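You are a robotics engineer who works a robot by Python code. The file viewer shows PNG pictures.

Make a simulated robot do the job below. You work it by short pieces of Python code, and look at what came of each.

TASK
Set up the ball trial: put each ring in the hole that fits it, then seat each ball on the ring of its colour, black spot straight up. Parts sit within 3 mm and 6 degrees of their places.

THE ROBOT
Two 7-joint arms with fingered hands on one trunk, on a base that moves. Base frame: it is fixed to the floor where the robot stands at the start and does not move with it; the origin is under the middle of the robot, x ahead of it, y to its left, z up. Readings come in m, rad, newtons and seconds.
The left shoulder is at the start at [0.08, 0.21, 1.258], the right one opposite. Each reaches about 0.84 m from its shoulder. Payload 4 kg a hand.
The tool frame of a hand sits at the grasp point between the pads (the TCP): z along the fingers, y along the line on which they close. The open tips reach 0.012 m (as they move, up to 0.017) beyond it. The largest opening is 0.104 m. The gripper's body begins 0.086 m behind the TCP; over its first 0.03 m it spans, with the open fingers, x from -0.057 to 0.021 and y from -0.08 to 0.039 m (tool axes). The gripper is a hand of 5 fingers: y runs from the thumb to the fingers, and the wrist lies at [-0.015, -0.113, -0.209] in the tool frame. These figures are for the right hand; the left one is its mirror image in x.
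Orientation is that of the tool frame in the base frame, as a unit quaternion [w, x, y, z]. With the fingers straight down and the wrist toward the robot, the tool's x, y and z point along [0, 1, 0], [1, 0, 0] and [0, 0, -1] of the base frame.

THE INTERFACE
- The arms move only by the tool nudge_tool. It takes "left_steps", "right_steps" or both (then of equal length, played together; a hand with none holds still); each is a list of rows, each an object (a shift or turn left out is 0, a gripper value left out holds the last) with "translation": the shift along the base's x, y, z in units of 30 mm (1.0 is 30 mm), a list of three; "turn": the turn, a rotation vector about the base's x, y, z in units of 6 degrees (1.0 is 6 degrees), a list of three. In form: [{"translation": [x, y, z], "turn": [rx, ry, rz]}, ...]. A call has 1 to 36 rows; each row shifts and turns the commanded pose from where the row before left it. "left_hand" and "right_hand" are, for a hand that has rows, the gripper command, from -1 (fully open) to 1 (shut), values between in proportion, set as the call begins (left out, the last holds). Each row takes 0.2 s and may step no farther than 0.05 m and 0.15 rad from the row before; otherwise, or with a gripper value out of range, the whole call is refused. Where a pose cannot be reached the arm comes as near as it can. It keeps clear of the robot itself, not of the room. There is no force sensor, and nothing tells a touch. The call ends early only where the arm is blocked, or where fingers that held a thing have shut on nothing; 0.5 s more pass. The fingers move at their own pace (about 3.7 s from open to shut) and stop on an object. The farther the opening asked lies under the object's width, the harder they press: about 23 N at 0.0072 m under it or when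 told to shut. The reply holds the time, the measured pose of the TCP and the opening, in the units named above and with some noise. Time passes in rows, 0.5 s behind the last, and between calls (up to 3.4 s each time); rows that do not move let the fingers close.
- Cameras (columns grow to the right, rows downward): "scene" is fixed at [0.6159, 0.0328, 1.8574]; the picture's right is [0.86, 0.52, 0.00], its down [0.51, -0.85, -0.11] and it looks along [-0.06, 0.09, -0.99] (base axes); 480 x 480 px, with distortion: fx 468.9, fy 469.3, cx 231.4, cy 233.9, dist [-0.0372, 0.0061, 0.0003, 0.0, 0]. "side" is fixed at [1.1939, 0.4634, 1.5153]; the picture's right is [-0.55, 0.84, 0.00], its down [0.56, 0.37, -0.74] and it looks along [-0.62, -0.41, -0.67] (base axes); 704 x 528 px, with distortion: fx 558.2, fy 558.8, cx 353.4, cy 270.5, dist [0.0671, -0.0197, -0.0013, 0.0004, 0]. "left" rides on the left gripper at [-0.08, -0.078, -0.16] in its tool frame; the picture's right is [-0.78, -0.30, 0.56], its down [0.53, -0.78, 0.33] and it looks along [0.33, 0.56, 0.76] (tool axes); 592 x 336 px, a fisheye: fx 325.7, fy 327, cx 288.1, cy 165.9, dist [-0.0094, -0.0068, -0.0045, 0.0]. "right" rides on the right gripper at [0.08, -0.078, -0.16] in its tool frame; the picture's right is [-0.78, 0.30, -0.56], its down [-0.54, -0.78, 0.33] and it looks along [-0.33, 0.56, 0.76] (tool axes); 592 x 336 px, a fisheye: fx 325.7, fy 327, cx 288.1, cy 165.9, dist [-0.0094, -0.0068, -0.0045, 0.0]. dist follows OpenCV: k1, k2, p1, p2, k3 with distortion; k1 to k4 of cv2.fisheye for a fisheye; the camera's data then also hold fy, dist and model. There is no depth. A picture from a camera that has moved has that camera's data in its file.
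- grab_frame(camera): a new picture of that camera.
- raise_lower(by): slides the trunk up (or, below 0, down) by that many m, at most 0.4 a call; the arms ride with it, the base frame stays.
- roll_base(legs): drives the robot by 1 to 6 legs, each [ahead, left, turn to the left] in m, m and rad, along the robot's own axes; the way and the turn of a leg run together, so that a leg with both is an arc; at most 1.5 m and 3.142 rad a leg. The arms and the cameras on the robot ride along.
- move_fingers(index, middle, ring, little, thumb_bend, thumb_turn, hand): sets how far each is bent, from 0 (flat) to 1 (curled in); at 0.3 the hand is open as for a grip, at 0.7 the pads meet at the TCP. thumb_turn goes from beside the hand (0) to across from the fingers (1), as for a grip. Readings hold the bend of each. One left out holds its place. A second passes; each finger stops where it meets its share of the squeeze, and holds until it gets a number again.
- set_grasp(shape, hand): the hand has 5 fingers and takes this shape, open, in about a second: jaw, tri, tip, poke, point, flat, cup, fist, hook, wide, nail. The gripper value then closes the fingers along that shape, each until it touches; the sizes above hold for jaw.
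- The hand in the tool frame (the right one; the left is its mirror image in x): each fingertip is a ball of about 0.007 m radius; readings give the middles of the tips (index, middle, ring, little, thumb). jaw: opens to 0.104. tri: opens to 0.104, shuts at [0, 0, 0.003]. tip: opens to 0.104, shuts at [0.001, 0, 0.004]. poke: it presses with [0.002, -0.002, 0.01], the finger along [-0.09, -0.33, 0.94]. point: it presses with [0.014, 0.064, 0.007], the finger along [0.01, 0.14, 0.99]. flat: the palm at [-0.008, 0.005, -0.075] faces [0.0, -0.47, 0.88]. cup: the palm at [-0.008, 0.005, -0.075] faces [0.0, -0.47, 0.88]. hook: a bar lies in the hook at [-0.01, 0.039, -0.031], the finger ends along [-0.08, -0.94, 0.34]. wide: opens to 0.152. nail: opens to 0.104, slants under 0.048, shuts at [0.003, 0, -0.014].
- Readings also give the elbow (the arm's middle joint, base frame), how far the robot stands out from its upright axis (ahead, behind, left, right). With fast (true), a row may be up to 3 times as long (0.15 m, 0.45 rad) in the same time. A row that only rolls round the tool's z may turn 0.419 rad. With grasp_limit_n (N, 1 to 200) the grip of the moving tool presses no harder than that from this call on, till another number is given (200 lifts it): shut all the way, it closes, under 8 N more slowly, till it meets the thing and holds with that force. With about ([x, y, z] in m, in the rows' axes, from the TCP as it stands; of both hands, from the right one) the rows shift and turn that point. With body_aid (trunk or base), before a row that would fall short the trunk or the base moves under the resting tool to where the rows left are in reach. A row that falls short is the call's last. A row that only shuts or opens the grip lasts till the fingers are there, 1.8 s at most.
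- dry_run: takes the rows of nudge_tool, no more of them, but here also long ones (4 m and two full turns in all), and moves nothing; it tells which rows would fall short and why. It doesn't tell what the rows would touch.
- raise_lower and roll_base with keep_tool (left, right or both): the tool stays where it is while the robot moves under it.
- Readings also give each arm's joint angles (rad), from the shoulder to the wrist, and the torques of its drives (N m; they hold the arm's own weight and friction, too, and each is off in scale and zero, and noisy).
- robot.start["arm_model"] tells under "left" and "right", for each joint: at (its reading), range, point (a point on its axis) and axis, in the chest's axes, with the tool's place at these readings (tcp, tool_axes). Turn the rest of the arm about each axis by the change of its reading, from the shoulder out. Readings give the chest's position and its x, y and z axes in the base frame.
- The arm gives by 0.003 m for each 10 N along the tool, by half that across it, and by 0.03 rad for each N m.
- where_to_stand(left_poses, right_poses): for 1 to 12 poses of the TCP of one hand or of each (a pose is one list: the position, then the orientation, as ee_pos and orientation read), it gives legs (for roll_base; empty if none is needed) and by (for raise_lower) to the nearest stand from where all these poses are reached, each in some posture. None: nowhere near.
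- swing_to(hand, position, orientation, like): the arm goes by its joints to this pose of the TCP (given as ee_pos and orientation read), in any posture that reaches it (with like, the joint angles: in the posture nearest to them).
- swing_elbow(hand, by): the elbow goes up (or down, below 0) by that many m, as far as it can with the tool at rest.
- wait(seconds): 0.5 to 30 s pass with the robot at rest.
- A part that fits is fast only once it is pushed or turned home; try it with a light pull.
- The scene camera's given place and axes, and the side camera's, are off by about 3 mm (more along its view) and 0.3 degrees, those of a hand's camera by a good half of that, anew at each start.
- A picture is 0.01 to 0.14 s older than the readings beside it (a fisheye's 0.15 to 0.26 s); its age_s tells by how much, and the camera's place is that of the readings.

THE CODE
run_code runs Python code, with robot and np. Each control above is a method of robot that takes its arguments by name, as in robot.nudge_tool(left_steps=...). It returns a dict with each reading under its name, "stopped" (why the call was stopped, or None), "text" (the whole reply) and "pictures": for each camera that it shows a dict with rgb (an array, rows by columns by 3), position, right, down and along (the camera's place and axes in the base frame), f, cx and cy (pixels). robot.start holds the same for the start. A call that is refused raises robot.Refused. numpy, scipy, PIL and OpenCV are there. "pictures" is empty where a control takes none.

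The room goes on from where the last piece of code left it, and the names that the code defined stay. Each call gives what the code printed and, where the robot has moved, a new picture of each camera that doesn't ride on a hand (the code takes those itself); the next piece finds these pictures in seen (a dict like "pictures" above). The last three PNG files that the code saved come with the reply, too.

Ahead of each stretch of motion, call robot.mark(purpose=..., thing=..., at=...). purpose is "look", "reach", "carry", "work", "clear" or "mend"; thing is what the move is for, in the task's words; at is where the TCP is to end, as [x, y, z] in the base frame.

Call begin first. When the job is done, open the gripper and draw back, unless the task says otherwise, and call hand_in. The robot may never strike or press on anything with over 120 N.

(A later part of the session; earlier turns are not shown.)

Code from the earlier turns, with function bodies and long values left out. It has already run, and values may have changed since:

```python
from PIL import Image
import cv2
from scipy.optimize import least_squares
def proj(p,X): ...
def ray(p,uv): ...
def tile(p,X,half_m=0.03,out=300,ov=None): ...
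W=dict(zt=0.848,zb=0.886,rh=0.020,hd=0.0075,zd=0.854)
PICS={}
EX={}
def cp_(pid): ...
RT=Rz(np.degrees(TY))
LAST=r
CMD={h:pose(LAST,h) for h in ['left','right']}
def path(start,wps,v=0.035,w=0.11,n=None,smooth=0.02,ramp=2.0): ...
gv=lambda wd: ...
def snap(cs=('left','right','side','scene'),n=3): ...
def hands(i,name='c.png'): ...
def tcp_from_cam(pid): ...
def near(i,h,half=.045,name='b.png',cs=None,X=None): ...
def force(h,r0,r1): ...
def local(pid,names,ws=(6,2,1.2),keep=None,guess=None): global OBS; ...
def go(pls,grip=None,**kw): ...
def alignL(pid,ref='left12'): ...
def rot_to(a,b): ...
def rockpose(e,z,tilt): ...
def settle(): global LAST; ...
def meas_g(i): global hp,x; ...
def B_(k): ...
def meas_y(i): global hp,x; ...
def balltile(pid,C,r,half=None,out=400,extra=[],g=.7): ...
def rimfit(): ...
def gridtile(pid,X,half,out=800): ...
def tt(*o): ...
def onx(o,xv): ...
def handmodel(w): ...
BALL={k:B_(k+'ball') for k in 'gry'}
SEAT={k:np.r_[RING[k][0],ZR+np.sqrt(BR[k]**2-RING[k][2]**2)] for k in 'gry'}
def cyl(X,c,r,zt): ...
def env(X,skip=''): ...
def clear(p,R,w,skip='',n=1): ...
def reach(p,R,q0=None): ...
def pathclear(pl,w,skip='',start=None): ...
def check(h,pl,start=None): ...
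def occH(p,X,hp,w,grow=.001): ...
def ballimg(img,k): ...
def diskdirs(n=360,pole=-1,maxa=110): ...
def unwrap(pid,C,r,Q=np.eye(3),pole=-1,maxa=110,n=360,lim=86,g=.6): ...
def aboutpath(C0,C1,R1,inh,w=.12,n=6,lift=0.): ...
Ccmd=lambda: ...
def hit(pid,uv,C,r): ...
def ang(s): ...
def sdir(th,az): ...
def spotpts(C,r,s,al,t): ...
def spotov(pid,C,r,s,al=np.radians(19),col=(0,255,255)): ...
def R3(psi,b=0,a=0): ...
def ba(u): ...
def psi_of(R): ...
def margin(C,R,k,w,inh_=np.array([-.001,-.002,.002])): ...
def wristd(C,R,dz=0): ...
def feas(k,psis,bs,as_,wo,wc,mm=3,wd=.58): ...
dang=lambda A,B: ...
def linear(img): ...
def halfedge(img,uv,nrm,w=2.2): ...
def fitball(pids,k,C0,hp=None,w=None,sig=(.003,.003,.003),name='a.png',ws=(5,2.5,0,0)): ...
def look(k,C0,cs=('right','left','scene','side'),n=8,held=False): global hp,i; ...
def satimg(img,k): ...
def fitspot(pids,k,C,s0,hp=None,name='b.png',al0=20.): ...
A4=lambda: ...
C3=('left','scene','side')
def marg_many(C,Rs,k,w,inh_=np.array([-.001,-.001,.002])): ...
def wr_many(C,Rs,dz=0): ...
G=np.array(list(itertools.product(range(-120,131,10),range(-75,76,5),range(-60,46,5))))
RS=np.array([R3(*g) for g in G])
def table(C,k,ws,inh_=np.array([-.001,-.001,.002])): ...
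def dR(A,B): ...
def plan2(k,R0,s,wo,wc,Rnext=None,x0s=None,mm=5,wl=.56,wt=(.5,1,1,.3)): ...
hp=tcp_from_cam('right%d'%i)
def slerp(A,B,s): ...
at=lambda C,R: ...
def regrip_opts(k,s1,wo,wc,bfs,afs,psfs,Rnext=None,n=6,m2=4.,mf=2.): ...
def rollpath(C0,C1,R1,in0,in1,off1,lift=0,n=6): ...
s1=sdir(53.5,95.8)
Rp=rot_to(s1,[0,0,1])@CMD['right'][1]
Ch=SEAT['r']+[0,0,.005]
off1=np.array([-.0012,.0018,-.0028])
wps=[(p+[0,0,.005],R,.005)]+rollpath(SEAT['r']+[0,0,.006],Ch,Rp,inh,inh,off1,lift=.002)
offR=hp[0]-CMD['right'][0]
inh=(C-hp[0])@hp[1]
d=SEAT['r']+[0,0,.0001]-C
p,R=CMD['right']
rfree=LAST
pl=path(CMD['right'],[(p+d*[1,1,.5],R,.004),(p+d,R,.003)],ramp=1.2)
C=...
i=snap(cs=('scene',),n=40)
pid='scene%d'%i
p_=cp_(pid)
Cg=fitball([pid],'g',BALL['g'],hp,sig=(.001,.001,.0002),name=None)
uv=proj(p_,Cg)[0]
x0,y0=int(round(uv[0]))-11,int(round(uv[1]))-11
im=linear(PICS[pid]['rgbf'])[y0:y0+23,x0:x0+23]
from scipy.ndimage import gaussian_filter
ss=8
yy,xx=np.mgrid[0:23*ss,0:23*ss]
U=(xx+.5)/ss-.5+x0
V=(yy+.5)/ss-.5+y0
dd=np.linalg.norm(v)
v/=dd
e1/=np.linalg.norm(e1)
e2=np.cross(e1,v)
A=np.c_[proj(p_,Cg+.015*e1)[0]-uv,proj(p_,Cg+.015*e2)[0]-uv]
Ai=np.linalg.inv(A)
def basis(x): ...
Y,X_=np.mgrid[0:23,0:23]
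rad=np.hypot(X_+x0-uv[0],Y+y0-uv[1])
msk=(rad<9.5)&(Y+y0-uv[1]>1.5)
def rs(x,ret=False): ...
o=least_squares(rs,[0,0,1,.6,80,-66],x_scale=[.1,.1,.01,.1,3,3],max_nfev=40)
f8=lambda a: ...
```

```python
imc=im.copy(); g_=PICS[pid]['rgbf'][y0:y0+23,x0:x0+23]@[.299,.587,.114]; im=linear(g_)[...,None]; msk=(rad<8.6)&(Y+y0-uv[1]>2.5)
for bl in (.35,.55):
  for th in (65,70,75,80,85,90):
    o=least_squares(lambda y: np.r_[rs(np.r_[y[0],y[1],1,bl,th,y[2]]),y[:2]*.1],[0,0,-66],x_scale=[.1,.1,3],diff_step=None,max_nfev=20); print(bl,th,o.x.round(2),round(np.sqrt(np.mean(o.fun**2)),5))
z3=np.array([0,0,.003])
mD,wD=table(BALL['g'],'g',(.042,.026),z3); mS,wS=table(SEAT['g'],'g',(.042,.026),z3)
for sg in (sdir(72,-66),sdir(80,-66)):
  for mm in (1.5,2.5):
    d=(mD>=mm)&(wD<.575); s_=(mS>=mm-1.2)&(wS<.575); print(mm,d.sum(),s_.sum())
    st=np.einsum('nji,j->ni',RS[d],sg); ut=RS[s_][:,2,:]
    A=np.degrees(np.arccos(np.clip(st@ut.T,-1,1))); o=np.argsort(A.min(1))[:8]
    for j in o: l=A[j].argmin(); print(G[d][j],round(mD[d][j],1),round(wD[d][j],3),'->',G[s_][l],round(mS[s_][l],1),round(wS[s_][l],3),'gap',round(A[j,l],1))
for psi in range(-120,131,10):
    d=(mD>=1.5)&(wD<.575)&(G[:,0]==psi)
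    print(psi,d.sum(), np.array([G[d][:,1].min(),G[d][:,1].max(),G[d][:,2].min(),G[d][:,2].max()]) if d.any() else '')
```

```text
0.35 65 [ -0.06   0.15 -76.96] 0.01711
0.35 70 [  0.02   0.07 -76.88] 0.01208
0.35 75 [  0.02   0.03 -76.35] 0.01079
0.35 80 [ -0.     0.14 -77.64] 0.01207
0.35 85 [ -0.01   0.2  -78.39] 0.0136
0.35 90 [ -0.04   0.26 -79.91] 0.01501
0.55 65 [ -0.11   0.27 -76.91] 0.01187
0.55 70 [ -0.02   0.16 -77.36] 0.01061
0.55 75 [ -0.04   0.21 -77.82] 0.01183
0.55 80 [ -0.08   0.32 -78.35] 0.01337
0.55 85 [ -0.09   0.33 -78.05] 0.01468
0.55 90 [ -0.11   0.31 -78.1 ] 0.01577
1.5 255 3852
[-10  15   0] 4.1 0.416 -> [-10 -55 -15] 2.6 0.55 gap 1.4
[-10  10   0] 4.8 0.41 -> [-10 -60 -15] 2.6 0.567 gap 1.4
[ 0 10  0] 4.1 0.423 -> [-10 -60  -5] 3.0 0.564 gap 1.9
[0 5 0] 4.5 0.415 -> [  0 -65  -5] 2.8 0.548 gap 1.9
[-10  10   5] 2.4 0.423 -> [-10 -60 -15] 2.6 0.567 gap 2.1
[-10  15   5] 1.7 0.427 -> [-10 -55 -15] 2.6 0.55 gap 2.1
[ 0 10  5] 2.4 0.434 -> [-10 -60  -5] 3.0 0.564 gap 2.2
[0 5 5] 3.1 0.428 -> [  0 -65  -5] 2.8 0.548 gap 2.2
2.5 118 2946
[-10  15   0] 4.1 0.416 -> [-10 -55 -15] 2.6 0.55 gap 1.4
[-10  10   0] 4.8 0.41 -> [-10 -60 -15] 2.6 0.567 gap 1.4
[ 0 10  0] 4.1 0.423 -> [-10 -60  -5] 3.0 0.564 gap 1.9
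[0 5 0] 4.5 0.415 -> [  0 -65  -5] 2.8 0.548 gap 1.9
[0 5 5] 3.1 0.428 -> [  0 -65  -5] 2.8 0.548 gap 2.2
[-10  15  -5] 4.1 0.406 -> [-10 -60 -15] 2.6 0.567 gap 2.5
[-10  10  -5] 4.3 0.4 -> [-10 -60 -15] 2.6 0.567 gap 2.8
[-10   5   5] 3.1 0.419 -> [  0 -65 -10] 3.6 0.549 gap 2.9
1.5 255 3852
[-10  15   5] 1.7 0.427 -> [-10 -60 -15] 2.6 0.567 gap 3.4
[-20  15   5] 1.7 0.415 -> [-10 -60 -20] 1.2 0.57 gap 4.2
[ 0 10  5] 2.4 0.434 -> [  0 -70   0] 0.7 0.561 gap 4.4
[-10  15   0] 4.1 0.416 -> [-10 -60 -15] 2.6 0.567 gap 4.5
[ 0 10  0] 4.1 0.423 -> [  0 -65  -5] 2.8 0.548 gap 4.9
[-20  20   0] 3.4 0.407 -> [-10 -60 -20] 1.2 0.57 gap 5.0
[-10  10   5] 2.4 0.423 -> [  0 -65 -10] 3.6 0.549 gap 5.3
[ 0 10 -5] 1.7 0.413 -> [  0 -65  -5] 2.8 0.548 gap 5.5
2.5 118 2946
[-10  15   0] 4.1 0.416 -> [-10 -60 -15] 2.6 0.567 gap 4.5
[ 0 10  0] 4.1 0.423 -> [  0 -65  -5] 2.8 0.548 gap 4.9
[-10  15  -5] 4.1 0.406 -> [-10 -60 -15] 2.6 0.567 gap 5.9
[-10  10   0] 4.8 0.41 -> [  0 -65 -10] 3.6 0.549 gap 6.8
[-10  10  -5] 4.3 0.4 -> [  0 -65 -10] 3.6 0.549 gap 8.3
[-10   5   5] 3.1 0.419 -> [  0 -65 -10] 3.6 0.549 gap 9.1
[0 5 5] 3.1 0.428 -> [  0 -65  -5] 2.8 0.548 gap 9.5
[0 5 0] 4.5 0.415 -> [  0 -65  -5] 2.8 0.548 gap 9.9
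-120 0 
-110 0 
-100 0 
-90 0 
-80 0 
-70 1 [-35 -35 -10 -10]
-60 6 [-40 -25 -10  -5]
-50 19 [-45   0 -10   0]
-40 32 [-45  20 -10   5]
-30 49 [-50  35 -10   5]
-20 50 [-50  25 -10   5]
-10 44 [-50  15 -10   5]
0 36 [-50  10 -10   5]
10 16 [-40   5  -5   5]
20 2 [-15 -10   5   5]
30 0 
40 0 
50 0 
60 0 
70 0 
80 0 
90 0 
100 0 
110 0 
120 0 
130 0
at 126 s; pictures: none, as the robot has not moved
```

```python
sg=sdir(73,-77)
for g in [(-10,12,0),(-10,15,0),(-14,15,0),(-15,17,0),(-20,18,0),(-20,20,-3)]:
    R0=R3(*g); st=R0.T@sg; b,a=ba(st); print(g,reach(BALL['g'],R0),clear(BALL['g']-R0@z3,R0,.042,'g',4),'final ba',round(b),round(a))
    for psi in (-5,5,15):
        Rf=R3(psi,b,a); print('     ',psi,reach(SEAT['g'],Rf),round(wristd(SEAT['g'],Rf),3),clear(SEAT['g']-Rf@z3,Rf,.024,'g',3))
    P,N=handmodel(.042); X=BALL['g']+(P[:,:3]-z3)@R0.T; print('     wall',((env(X)['wall']-P[:,3]).min()*1000).round())
p_=cp_('scene59'); p2_=cp_('side58')
L1=np.array([[a,-.458,.9] for a in np.linspace(.47,1.1,30)])@RT.T; L2=np.array([[a,-.442,W['zt']] for a in np.linspace(.47,1.1,30)])@RT.T
Image.fromarray(np.hstack([tile(q,L1[8],.16,700,[(proj(q,L1),(255,0,0)),(proj(q,L2),(0,255,255))]) for q in (p_,p2_)])).save('a.png')
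```

```text
(-10, 12, 0) (np.float64(0.0001), [-0.14, 0.57, 1.13, 1.5, -0.01, -1.3, -0.54], [0.42, -0.16, 1.0]) [(4.5, 'middle', 'floor'), (6.8, 'thumb', 'rim'), (8.1, 'middle', 'table'), (31.7, 'wrist', 'wall')] final ba -61 -4
      -5 (np.float64(0.0001), [-1.0, 0.91, 1.06, 0.7, -2.02, -1.49, 0.58], [0.34, -0.01, 1.07]) 0.552 [(1.9, 'index', 'ringg'), (7.8, 'index', 'board'), (32.1, 'middle', 'ballr')]
      5 (np.float64(0.0), [-1.13, 0.79, 1.05, 0.93, -1.91, -1.33, 0.44], [0.3, -0.03, 1.04]) 0.52 [(1.9, 'index', 'ringg'), (7.8, 'index', 'board'), (31.7, 'cam', 'table')]
      15 (np.float64(0.0), [-1.25, 0.67, 1.05, 1.13, -1.78, -1.19, 0.3], [0.27, -0.06, 1.02]) 0.488 [(1.9, 'index', 'ringg'), (7.8, 'index', 'board'), (28.5, 'cam', 'table')]
     wall 32.0
(-10, 15, 0) (np.float64(0.0001), [-0.11, 0.58, 1.13, 1.49, 0.04, -1.33, -0.55], [0.42, -0.16, 1.0]) [(4.1, 'middle', 'floor'), (6.4, 'thumb', 'rim'), (7.7, 'middle', 'table'), (21.2, 'wrist', 'wall')] final ba -58 -4
      -5 (np.float64(0.0001), [-1.02, 0.9, 1.07, 0.77, -1.97, -1.45, 0.57], [0.33, -0.01, 1.07]) 0.543 [(2.0, 'index', 'ringg'), (8.0, 'index', 'board'), (32.3, 'middle', 'ballr')]
      5 (np.float64(0.0), [-1.15, 0.79, 1.05, 0.99, -1.86, -1.31, 0.42], [0.3, -0.03, 1.04]) 0.511 [(2.0, 'index', 'ringg'), (8.0, 'index', 'board'), (37.3, 'middle', 'ballr')]
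      15 (np.float64(0.0), [-1.26, 0.66, 1.05, 1.17, -1.72, -1.18, 0.28], [0.27, -0.06, 1.02]) 0.48 [(2.0, 'index', 'ringg'), (8.0, 'index', 'board'), (38.8, 'cam', 'table')]
     wall 21.0
(-14, 15, 0) (np.float64(0.0), [-0.16, 0.57, 1.16, 1.51, 0.0, -1.29, -0.48], [0.41, -0.15, 1.0]) [(4.1, 'middle', 'floor'), (6.9, 'middle', 'rim'), (7.7, 'middle', 'table'), (30.0, 'wrist', 'wall')] final ba -58 -8
      -5 (np.float64(0.0001), [-1.05, 0.9, 1.11, 0.78, -2.04, -1.44, 0.64], [0.32, -0.01, 1.06]) 0.542 [(3.1, 'index', 'ringg'), (9.3, 'index', 'board'), (35.0, 'middle', 'ballr')]
      5 (np.float64(0.0), [-1.19, 0.78, 1.1, 0.99, -1.93, -1.28, 0.5], [0.29, -0.03, 1.04]) 0.51 [(3.1, 'index', 'ringg'), (9.3, 'index', 'board'), (36.2, 'cam', 'table')]
      15 (np.float64(0.0), [-1.31, 0.66, 1.11, 1.18, -1.79, -1.14, 0.36], [0.26, -0.06, 1.02]) 0.478 [(3.1, 'index', 'ringg'), (9.3, 'index', 'board'), (33.5, 'cam', 'table')]
     wall 30.0
(-15, 17, 0) (np.float64(0.0), [-0.15, 0.57, 1.17, 1.51, 0.03, -1.29, -0.47], [0.42, -0.16, 1.0]) [(3.8, 'middle', 'floor'), (6.0, 'middle', 'rim'), (7.4, 'middle', 'table'), (25.4, 'wrist', 'wall')] final ba -56 -9
      -5 (np.float64(0.0), [-1.08, 0.89, 1.13, 0.82, -2.03, -1.41, 0.65], [0.32, -0.01, 1.06]) 0.536 [(3.5, 'index', 'ringg'), (9.8, 'index', 'board'), (35.9, 'middle', 'ballr')]
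      5 (np.float64(0.0), [-1.21, 0.77, 1.12, 1.03, -1.91, -1.25, 0.51], [0.28, -0.03, 1.04]) 0.504 [(3.5, 'index', 'ringg'), (9.8, 'index', 'board'), (39.7, 'middle', 'ballr')]
      15 (np.float64(0.0002), [-1.33, 0.65, 1.12, 1.21, -1.77, -1.12, 0.37], [0.26, -0.06, 1.01]) 0.472 [(3.5, 'index', 'ringg'), (9.8, 'index', 'board'), (38.9, 'cam', 'table')]
     wall 25.0
(-20, 18, 0) (np.float64(0.0), [-0.21, 0.56, 1.21, 1.54, 0.0, -1.25, -0.38], [0.41, -0.15, 1.0]) [(3.7, 'middle', 'floor'), (4.1, 'middle', 'rim'), (7.3, 'middle', 'table'), (33.6, 'wrist', 'wall')] final ba -54 -14
      -5 (np.float64(0.0), [-1.12, 0.88, 1.18, 0.85, -2.1, -1.37, 0.74], [0.31, -0.01, 1.06]) 0.532 [(2.5, 'thumb', 'ringg'), (9.6, 'thumb', 'board'), (37.6, 'index', 'ballr')]
      5 (np.float64(0.0), [-1.26, 0.77, 1.18, 1.05, -1.99, -1.21, 0.61], [0.27, -0.03, 1.04]) 0.5 [(2.5, 'thumb', 'ringg'), (9.6, 'thumb', 'board'), (38.2, 'cam', 'table')]
      15 (np.float64(0.0), [-1.39, 0.65, 1.21, 1.23, -1.85, -1.06, 0.48], [0.25, -0.06, 1.02]) 0.468 [(2.5, 'thumb', 'ringg'), (9.6, 'thumb', 'board'), (35.9, 'cam', 'table')]
     wall 34.0
(-20, 20, -3) (np.float64(0.0), [-0.23, 0.52, 1.25, 1.55, 0.1, -1.21, -0.4], [0.4, -0.15, 1.0]) [(4.9, 'middle', 'floor'), (5.0, 'middle', 'rim'), (8.5, 'middle', 'table'), (30.6, 'wrist', 'wall')] final ba -53 -15
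      -5 (np.float64(0.0), [-1.14, 0.87, 1.2, 0.87, -2.1, -1.35, 0.76], [0.3, -0.01, 1.06]) 0.528 [(2.2, 'thumb', 'ringg'), (9.3, 'thumb', 'board'), (38.0, 'index', 'ballr')]
      5 (np.float64(0.0), [-1.27, 0.76, 1.2, 1.08, -1.99, -1.19, 0.63], [0.27, -0.03, 1.04]) 0.496 [(2.2, 'thumb', 'ringg'), (9.3, 'thumb', 'board'), (40.8, 'cam', 'table')]
      15 (np.float64(0.0002), [-1.4, 0.65, 1.23, 1.25, -1.84, -1.04, 0.49], [0.25, -0.06, 1.02]) 0.464 [(2.2, 'thumb', 'ringg'), (9.3, 'thumb', 'board'), (38.8, 'cam', 'table')]
     wall 31.0
at 126 s; pictures: a.png
```

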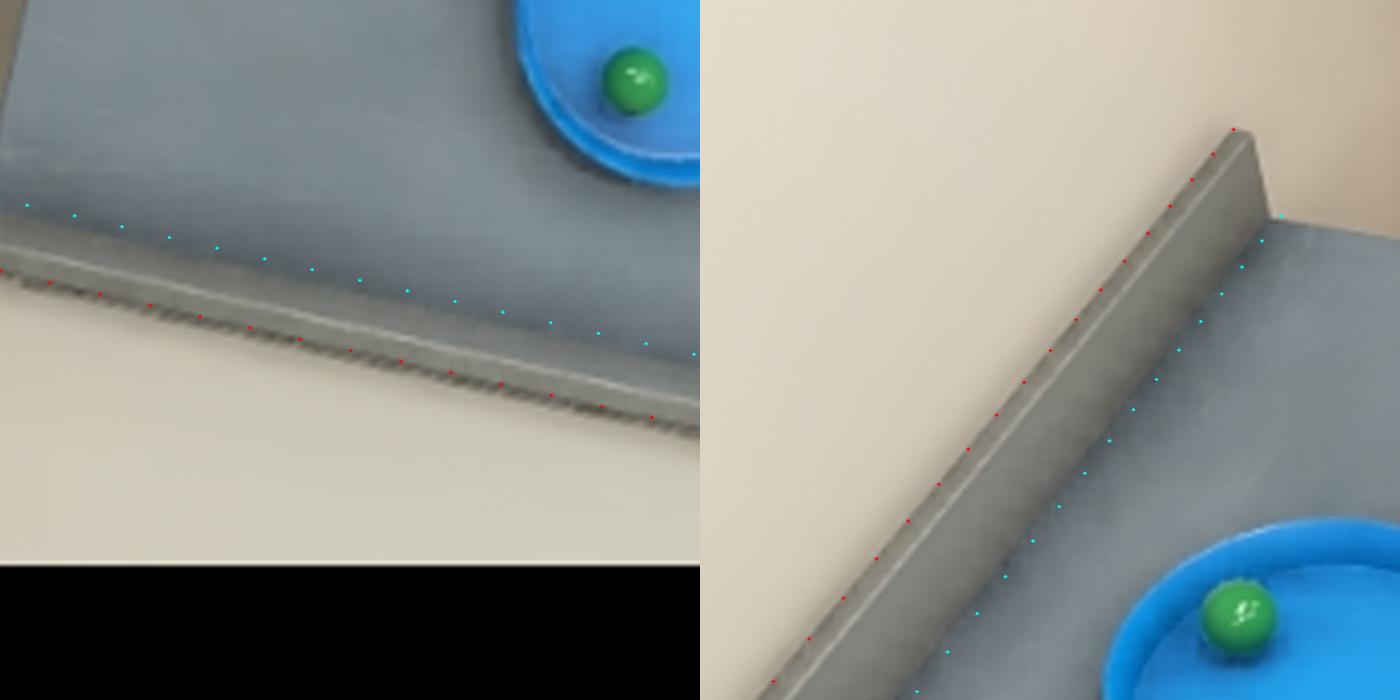

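```python
q=cp_('side58')
for uv_ in [(217,29),(234,19)]:
    r_=np.ravel(ray(q,np.array([uv_],float))); t=(-.458-(q['position']@RT)[1])/(r_@RT)[1]; print('switch',((q['position']+t*r_)@RT).round(3))
R0=R3(-15,16,-2); inh0=np.array([0,-.0005,.003]); offR=hp[0]-CMD['right'][0]; offD=np.array([-.0008,.0003,-.0033])
print(((BALL['g']+R0@np.array([-.015,-.113,-.212]))@RT).round(3),clear(BALL['g']-R0@inh0,R0,.042,'g',4),clear(BALL['g']-R0@inh0,R0,.024,'g',2))
p,R=CMD['right']; pg=BALL['g']-R0@inh0-offD; ph=pg+[0,0,.036]
p1=p+R@np.array([.001,-.001,-.007]); p2=p+R@np.array([.012,-.002,-.036])
pl=path(CMD['right'],[(p1,R,.008),(p2,R,.018),((p2*.25+ph*.75)+[0,0,.035],slerp(R,R0,.9)),(ph,R0,.025)],v=.035,w=.125)
pathclear(pl,.05); P,N=handmodel(.05); print('wall',[int((env(p+P[:,:3]@R.T)['wall']-P[:,3]).min()*1000) for p,R in pl]); ok=check('right',pl)
```

```text
switch [ 0.3   -0.458  1.145]
switch [ 0.225 -0.458  1.139]
[ 0.608 -0.367  1.066] [(4.9, 'middle', 'floor'), (7.0, 'middle', 'rim'), (8.5, 'middle', 'table'), (30.5, 'wrist', 'wall')] [(4.6, 'middle', 'floor'), (8.2, 'middle', 'table')]
clear [(6.0, 'thumb', 'ballr'), (6.7, 'thumb', 'ballr'), (10.0, 'middle', 'ballr'), (19.9, 'thumb', 'ballr'), (34.6, 'thumb', 'ballr'), (54.8, 'thumb', 'board'), (59.8, 'middle', 'G'), (61.5, 'middle', 'G'), (63.6, 'middle', 'rim'), (62.6, 'thumb', 'rim'), (51.8, 'middle', 'ballg'), (34.6, 'middle', 'ballg'), (26.3, 'middle', 'ballg'), (24.0, 'thumb', 'ballg')]
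wall [255, 251, 243, 228, 204, 178, 154, 130, 106, 85, 67, 48, 34, 29]
right 14 rows; ik worst 0.0002 q [-0.17  0.64  1.19  1.61 -0.04 -1.37 -0.49] elbow min b,z -0.144 1.014
every row is in reach
at 126 s; pictures: scene, side
```

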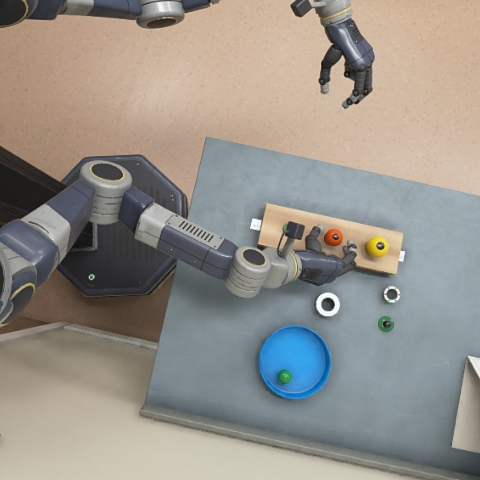

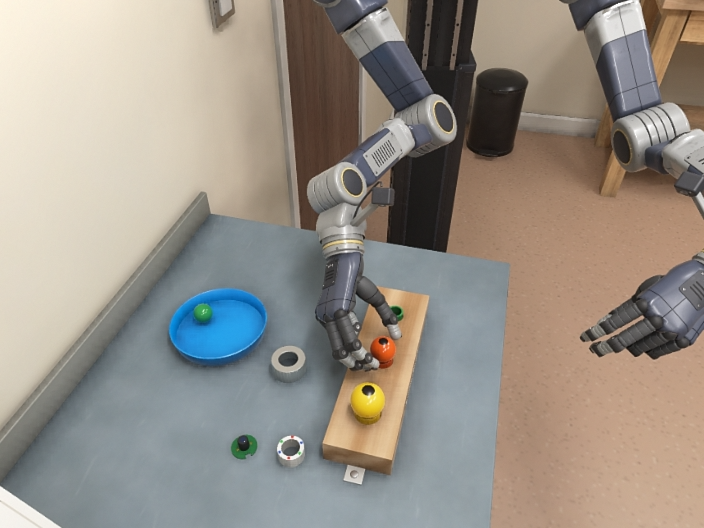

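```python
pl=path(CMD['right'],[(p1,R,.008),(p2,R,.018),((p2*.25+ph*.75)+[0,0,.035],slerp(R,R0,.9)),(ph,R0,.02)],v=.035,w=.125)
robot.mark(purpose='reach',thing='green ball',at=[float(v) for v in pg])
go({'right':pl+[pl[-1]]},grasp_limit_n=8)
i=snap(n=8); alignL('left%d'%i); EX['right%d'%i]=np.zeros(6); hp=tcp_from_cam('right%d'%i); print('off',((hp[0]-CMD['right'][0])*1000).round(1))
Cg=fitball(['right%d'%i],'g',BALL['g'],hp,sig=(.003,.003,.0005),name=None); print(((Cg-BALL['g'])*1000).round(1))
hands(i); near(i,'right',half=.07,X=BALL['g']+[0,0,.02])
```

```text
right err mm [-1.5  0.6 -0.6] deg [ 0.13 -0.05 -0.14]
t 130.3 stopped None
right [0.8089, -0.073, 0.9119] [-0.09, 0.676, 0.723, 0.109] w 0.0498 bend [0.51, 0.5, 0.95, 0.96, 0.51, 1.0]
  tips [[0.0083, 0.0313, 0.0036], [-0.0094, 0.0316, 0.0036], [-0.0249, -0.0072, -0.0558], [-0.0359, -0.0089, -0.0619], [0.0001, -0.033, 0.0032]]
  q [-0.195, 0.639, 1.22, 1.628, -0.031, -1.372, -0.494] elbow [0.45, 0.0035, 1.0139] tau [1.12, 9.83, -3.37, 3.59, 0.53, 0.35, 0.22]
snap 60
left60 align [ 0.45 -0.63  0.56  0.24 -0.03  0.13] 85 0.29
off [-0.6  0.8 -1.6]
ball g [809.92 -72.15 870.2 ] rbias [-0.34] n [58] rms 0.87 sd [0.21 0.09 0.51]
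[ 0.8  0.4 -0.1]
at 130 s; pictures: scene, side, c.png, b.png
```

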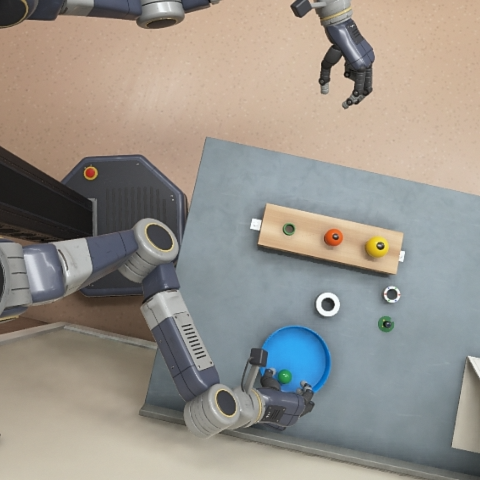

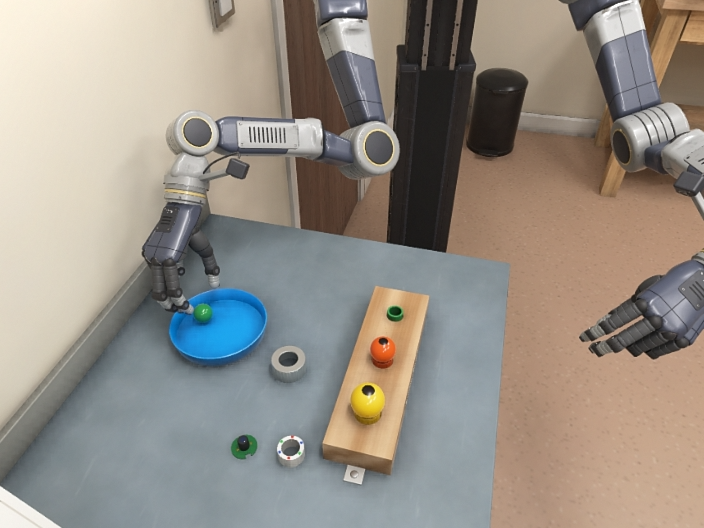

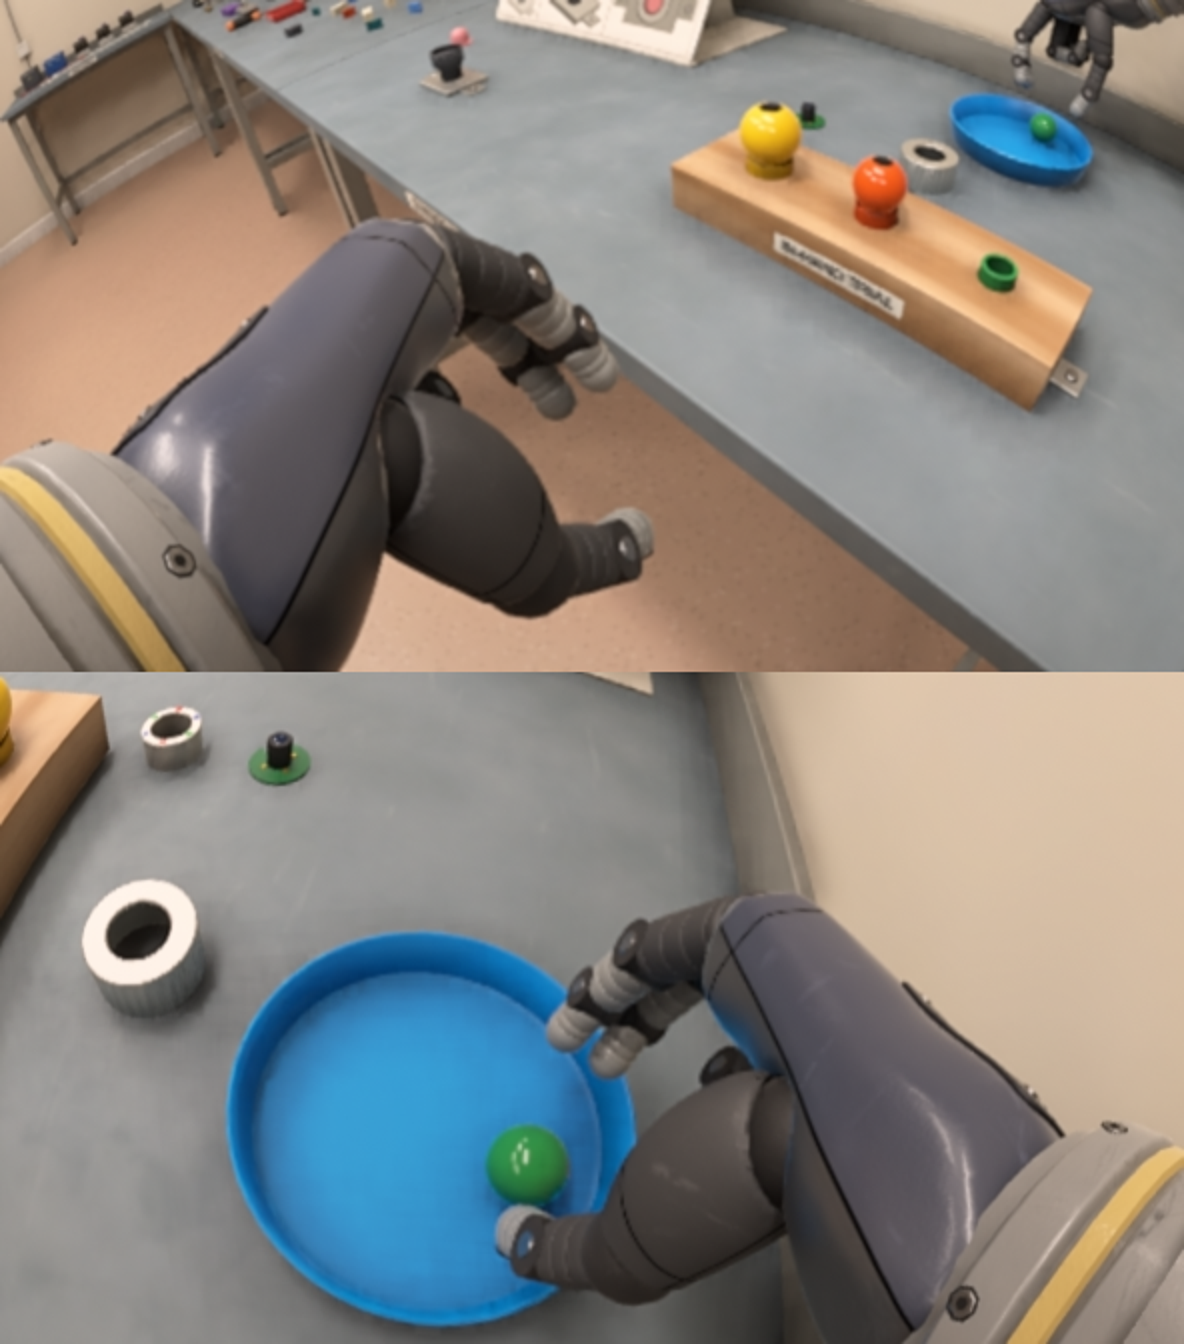

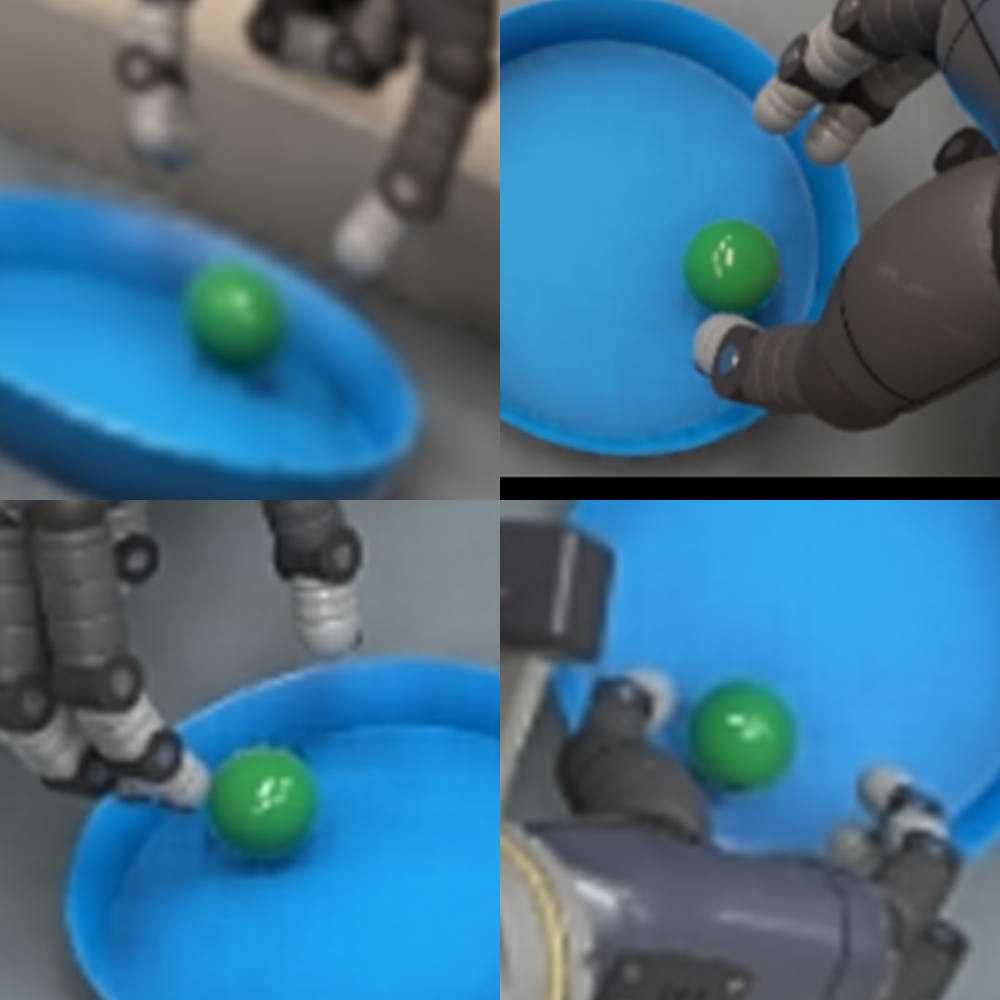

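```python
local('right%d'%i,['G','Q','c2c3']); hp=tcp_from_cam('right%d'%i); print('off',((hp[0]-CMD['right'][0])*1000).round(1))
Cg=fitball(A4(),'g',BALL['g'],hp,sig=(.003,.003,.0005)); print(((Cg-BALL['g'])*1000).round(1))
Cg=fitball(A4()[:1],'g',BALL['g'],hp,sig=(.003,.003,.0005),name=None); print(((Cg-BALL['g'])*1000).round(1))
v=cp_('right%d'%i)['position']-Cg; v/=np.linalg.norm(v); print(np.degrees(np.arccos(v@sg)))
Image.fromarray(balltile('right%d'%i,Cg,.015,out=700,extra=spotov('right%d'%i,Cg,.015,sg,np.radians(20),(255,0,255)))).save('b.png')
```

```text
right60 EX [-0.07  1.15  0.88 -0.51 -0.09  0.12] n 133 rms 0.48
off [-0.8  0.3 -2.9]
ball g [809.43 -72.63 869.42] rbias [-0.36  0.09 -0.02  0.07] n [58, 29, 29, 31] rms 1.35 sd [0.08 0.06 0.18]
[ 0.3 -0.1 -0.9]
ball g [809.17 -72.51 870.18] rbias [-0.43] n [58] rms 0.89 sd [0.21 0.09 0.52]
[ 0.1 -0.  -0.1]
85.49437684563534
at 130 s; pictures: a.png, b.png
```

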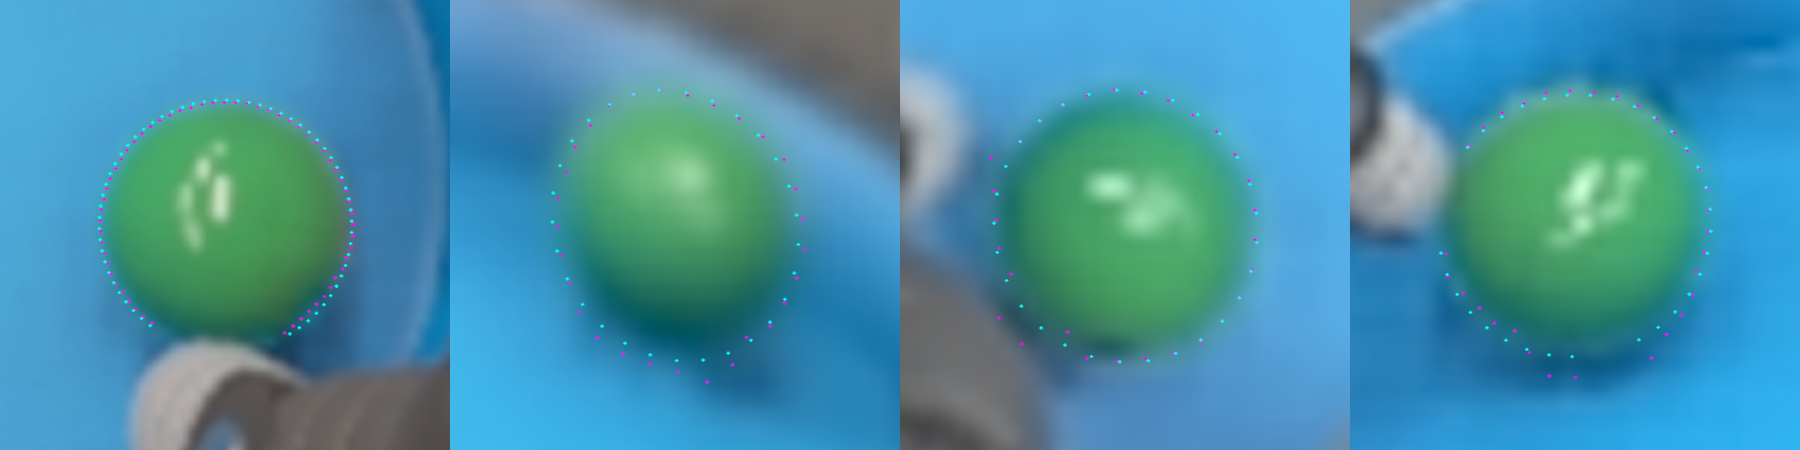

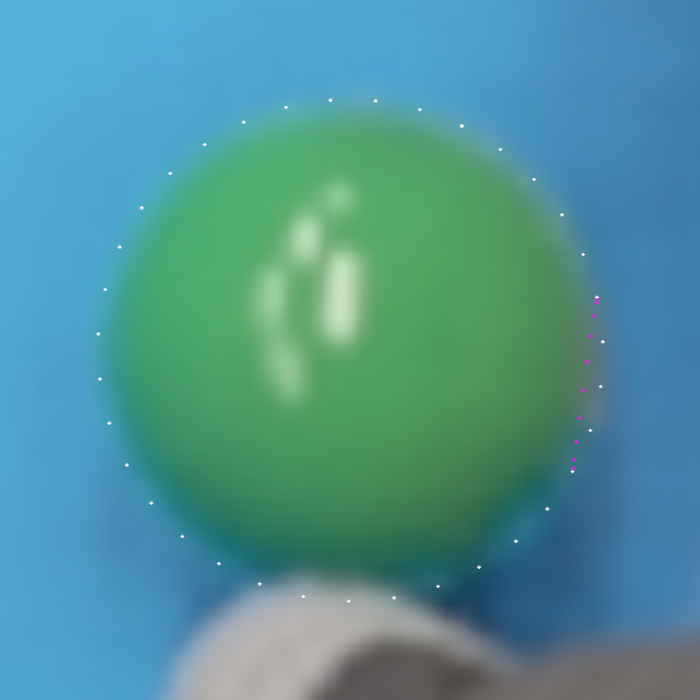

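```python
offR=np.array([-.001,.0003,-.0029]); inh=inh0.copy(); pg=BALL['g']-R0@inh-offR
pl=path(CMD['right'],[(pg+[0,0,.013],R0,.013),(pg,R0,.007)]); pathclear(pl,.042)
rfree=LAST
go({'right':pl+[pl[-1]]},{'right':gv(.042)},grasp_limit_n=8); print(force('right',rfree,LAST))
i=snap(n=8); alignL('left%d'%i); local('right%d'%i,['G','Q','c2c3']); hp=tcp_from_cam('right%d'%i); print('off',((hp[0]-CMD['right'][0])*1000).round(1))
Cg=fitball(['right%d'%i],'g',BALL['g'],hp,sig=(.003,.003,.0005),name=None); print(((Cg-BALL['g'])*1000).round(1),'in hand',((Cg-hp[0])@hp[1]*1000).round(1))
near(i,'right',half=.05,X=BALL['g'])
```

```text
clear [(20.3, 'thumb', 'ballg'), (14.2, 'thumb', 'ballg'), (8.5, 'thumb', 'ballg'), (6.0, 'thumb', 'ballg'), (5.5, 'thumb', 'ballg'), (4.9, 'middle', 'floor')]
right err mm [-1.2  1.9 -4.9] deg [ 0.13 -0.05 -0.14]
t 131.9 stopped None
right [0.8094, -0.0717, 0.8712] [-0.09, 0.676, 0.723, 0.109] w 0.0417 bend [0.54, 0.54, 0.95, 0.96, 0.54, 1.0]
  tips [[0.009, 0.0279, 0.0048], [-0.0094, 0.0283, 0.0052], [-0.0247, -0.0073, -0.0549], [-0.0367, -0.0087, -0.061], [-0.0005, -0.0285, 0.0033]]
  q [-0.211, 0.576, 1.251, 1.545, 0.028, -1.262, -0.51] elbow [0.4394, -0.0062, 1.0055] tau [1.72, 10.45, -3.28, 3.6, 0.52, 0.47, 0.19]
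[-0.294   0.7526 -0.5741]
snap 61
left61 align [ 0.4  -0.72  0.4   0.31  0.03 -0.12] 85 0.28
right61 EX [-1.71  0.66 -0.69 -1.87  0.77 -0.78] n 75 rms 0.61
off [-0.3  1.7 -5.5]
ball g [809.26 -72.18 870.12] rbias [-0.56] n [56] rms 1.28 sd [0.27 0.1  0.54]
[ 0.2  0.3 -0.2] in hand [-0.3 -1.   0.4]
at 132 s; pictures: scene, side, b.png
```

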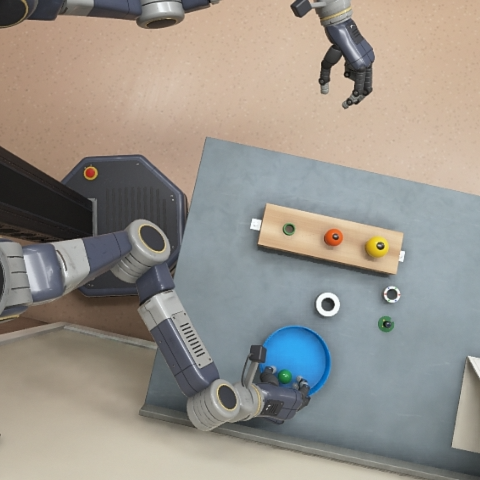

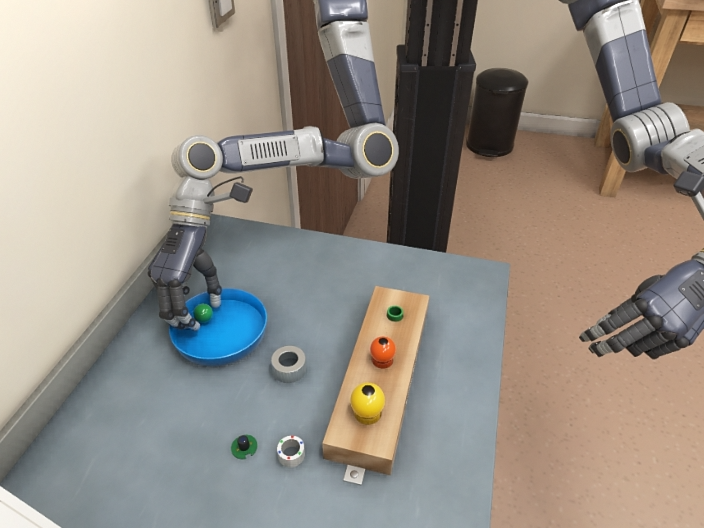

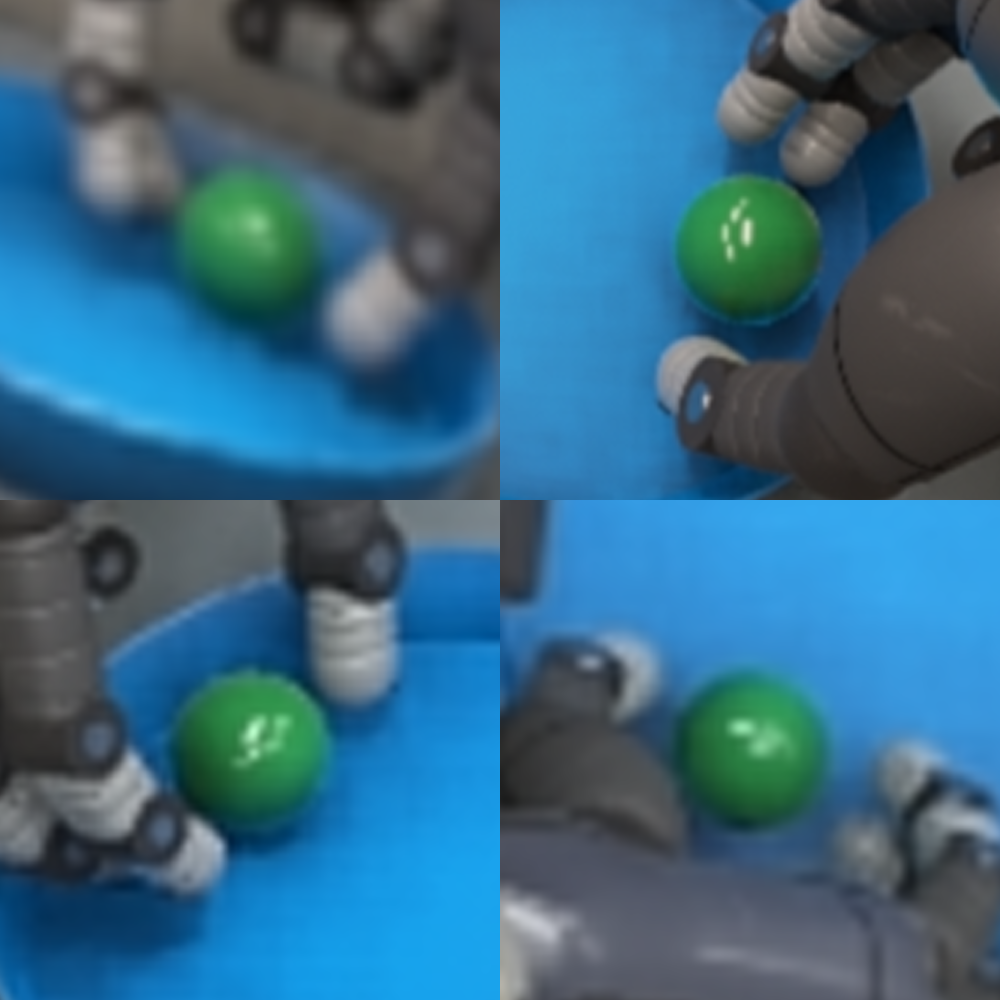

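```python
p,R=CMD['right']; q_=(p+[0,-.0003,.0022],R)
go({'right':[q_]*6},{'right':1},grasp_limit_n=8)
i=snap(n=8); alignL('left%d'%i); local('right%d'%i,['G','Q','c2c3']); hp=tcp_from_cam('right%d'%i); print('off',((hp[0]-CMD['right'][0])*1000).round(1))
Cg=fitball(['right%d'%i],'g',BALL['g'],hp,sig=(.003,.003,.0005),name=None); print(((Cg-BALL['g'])*1000).round(1),'in hand',((Cg-hp[0])@hp[1]*1000).round(1))
near(i,'right',half=.04,X=BALL['g'])
```

```text
right err mm [-0.4  0.8 -3.9] deg [ 0.13 -0.05 -0.14]
t 133.6 stopped None
right [0.8102, -0.0731, 0.8744] [-0.09, 0.676, 0.723, 0.109] w 0.0243 bend [0.63, 0.62, 0.98, 0.99, 0.59, 1.0]
  tips [[0.008, 0.0173, 0.0047], [-0.0088, 0.018, 0.0041], [-0.0248, -0.0068, -0.0596], [-0.0351, -0.0076, -0.0652], [0.0002, -0.022, 0.0028]]
  q [-0.209, 0.579, 1.248, 1.552, 0.024, -1.269, -0.508] elbow [0.4376, -0.0058, 1.0036] tau [1.55, 9.5, -3.17, 3.63, 0.55, 0.37, 0.21]
snap 62
left62 align [ 0.54 -0.63  0.53  0.15  0.13  0.05] 85 0.29
right62 EX [-0.35  0.48  0.34 -0.59 -0.32 -0.37] n 90 rms 0.51
off [ 0.1  1.6 -4.3]
ball g [809.09 -72.35 870.12] rbias [-0.64] n [44] rms 1.05 sd [0.27 0.1  0.54]
[-0.   0.2 -0.2] in hand [-1.  -1.7  3.7]
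at 134 s; pictures: scene, side, b.png
```

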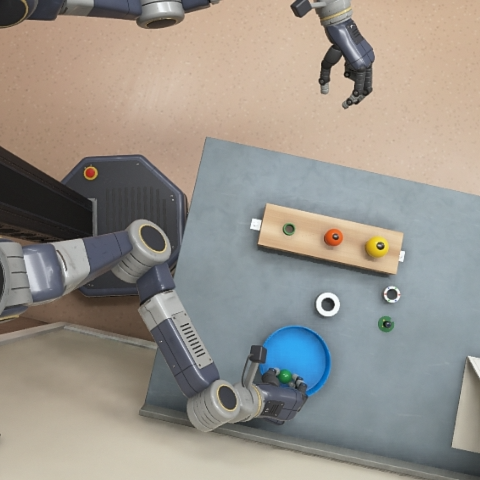

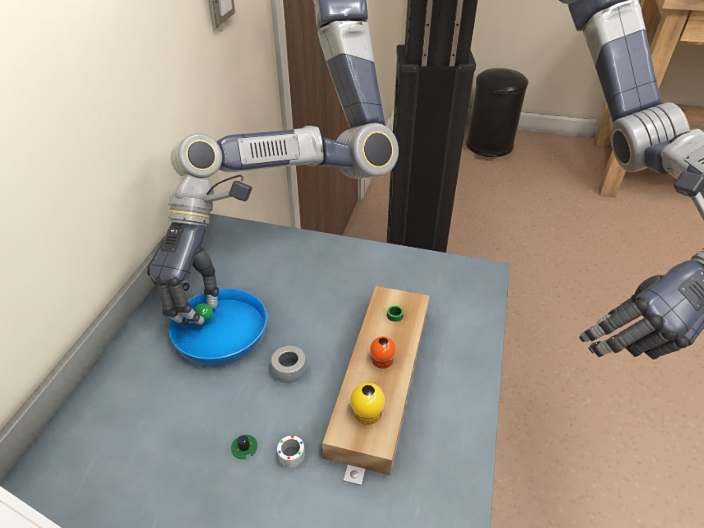

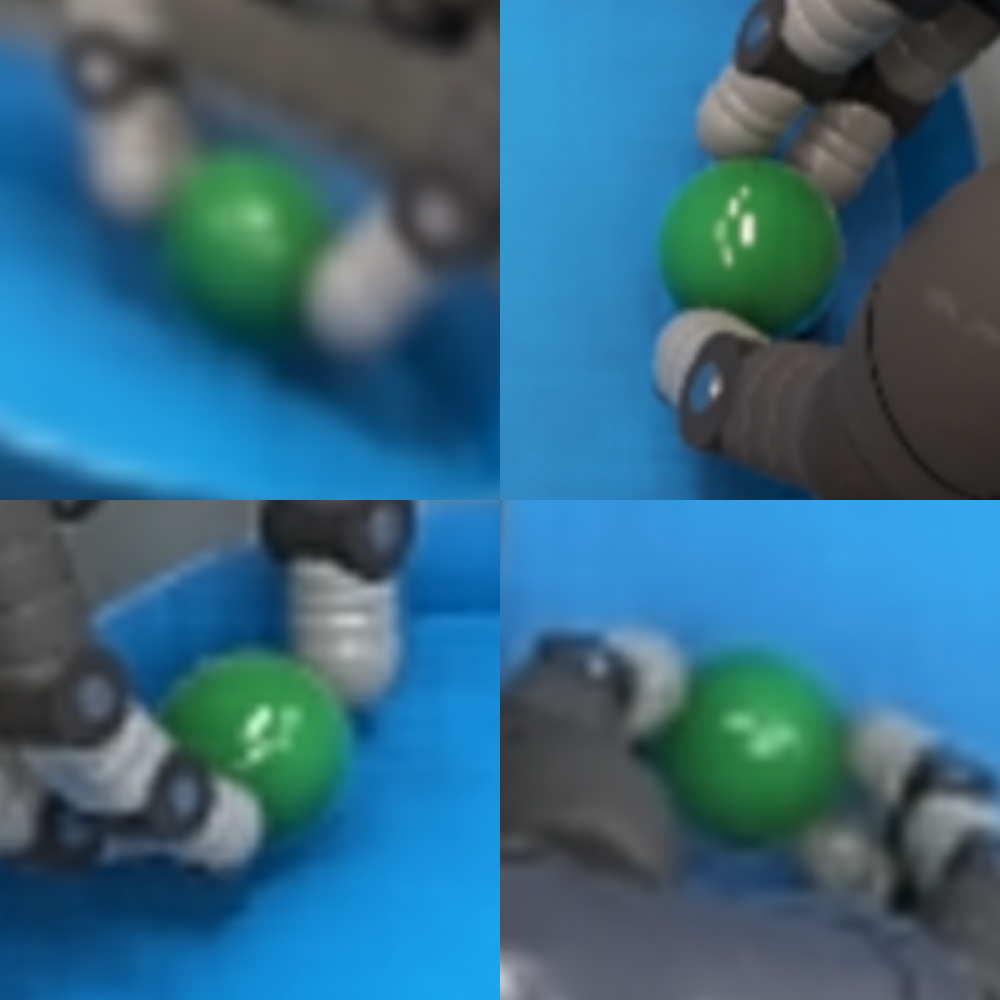

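```python
inh=np.array([-.0007,-.0017,.0035]); b,a=ba(R0.T@sg); Rf=R3(5,b,a); print(b,a)
p,R=CMD['right']; C0=BALL['g'].copy(); offR=np.array([-.0008,.0008,-.003]); Ch=SEAT['g']+[0,0,.009]
wps=[(p+[0,.002,.03],R,.015),at(C0*.7+SEAT['g']*.3+[0,0,.065],slerp(R,Rf,.3)),at(C0*.1+SEAT['g']*.9+[0,0,.045],slerp(R,Rf,.92)),at(Ch+[0,0,.012],Rf)+(.018,),at(Ch,Rf)+(.01,)]
pl=path(CMD['right'],wps,v=.035,w=.115); pathclear(pl,.025,'g'); ok=check('right',pl)
P,N=handmodel(.025); PL=handmodel(.037)[0]*[-1,1,1,1]; XL=CMD['left'][0]+PL[:,:3]@CMD['left'][1].T
print('to left hand',[int((np.linalg.norm((p+P[:,:3]@R.T)[:,None]-XL[None],axis=2)-P[:,3:]-PL[:,3]).min()*1000) for p,R in pl])
print('to red ball',[int((env(p+P[:,:3]@R.T)['ballr']-P[:,3]).min()*1000) for p,R in pl])
```

```text
-57.09601155542372 -9.477705507849432
clear [(8.0, 'middle', 'floor'), (13.9, 'middle', 'floor'), (23.1, 'middle', 'rim'), (36.7, 'thumb', 'rim'), (45.9, 'thumb', 'rim'), (50.5, 'thumb', 'rim'), (57.1, 'thumb', 'rim'), (65.4, 'thumb', 'rim'), (73.1, 'middle', 'rim'), (74.7, 'index', 'G'), (67.5, 'index', 'board'), (55.2, 'index', 'board'), (49.5, 'index', 'ballr'), (40.5, 'thumb', 'ringg'), (29.8, 'thumb', 'ringg'), (19.9, 'thumb', 'ringg'), (13.1, 'thumb', 'ringg'), (10.8, 'thumb', 'ringg')]
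right 18 rows; ik worst 0.0002 q [-1.03  0.65  0.65  1.03 -1.61 -1.45  0.46] elbow min b,z -0.146 0.987
every row is in reach
to left hand [472, 474, 467, 439, 399, 362, 323, 286, 250, 217, 188, 164, 140, 123, 113, 110, 110, 110]
to red ball [258, 263, 263, 245, 219, 196, 172, 148, 122, 98, 78, 61, 51, 45, 43, 42, 41, 40]
at 134 s; pictures: scene, side
```

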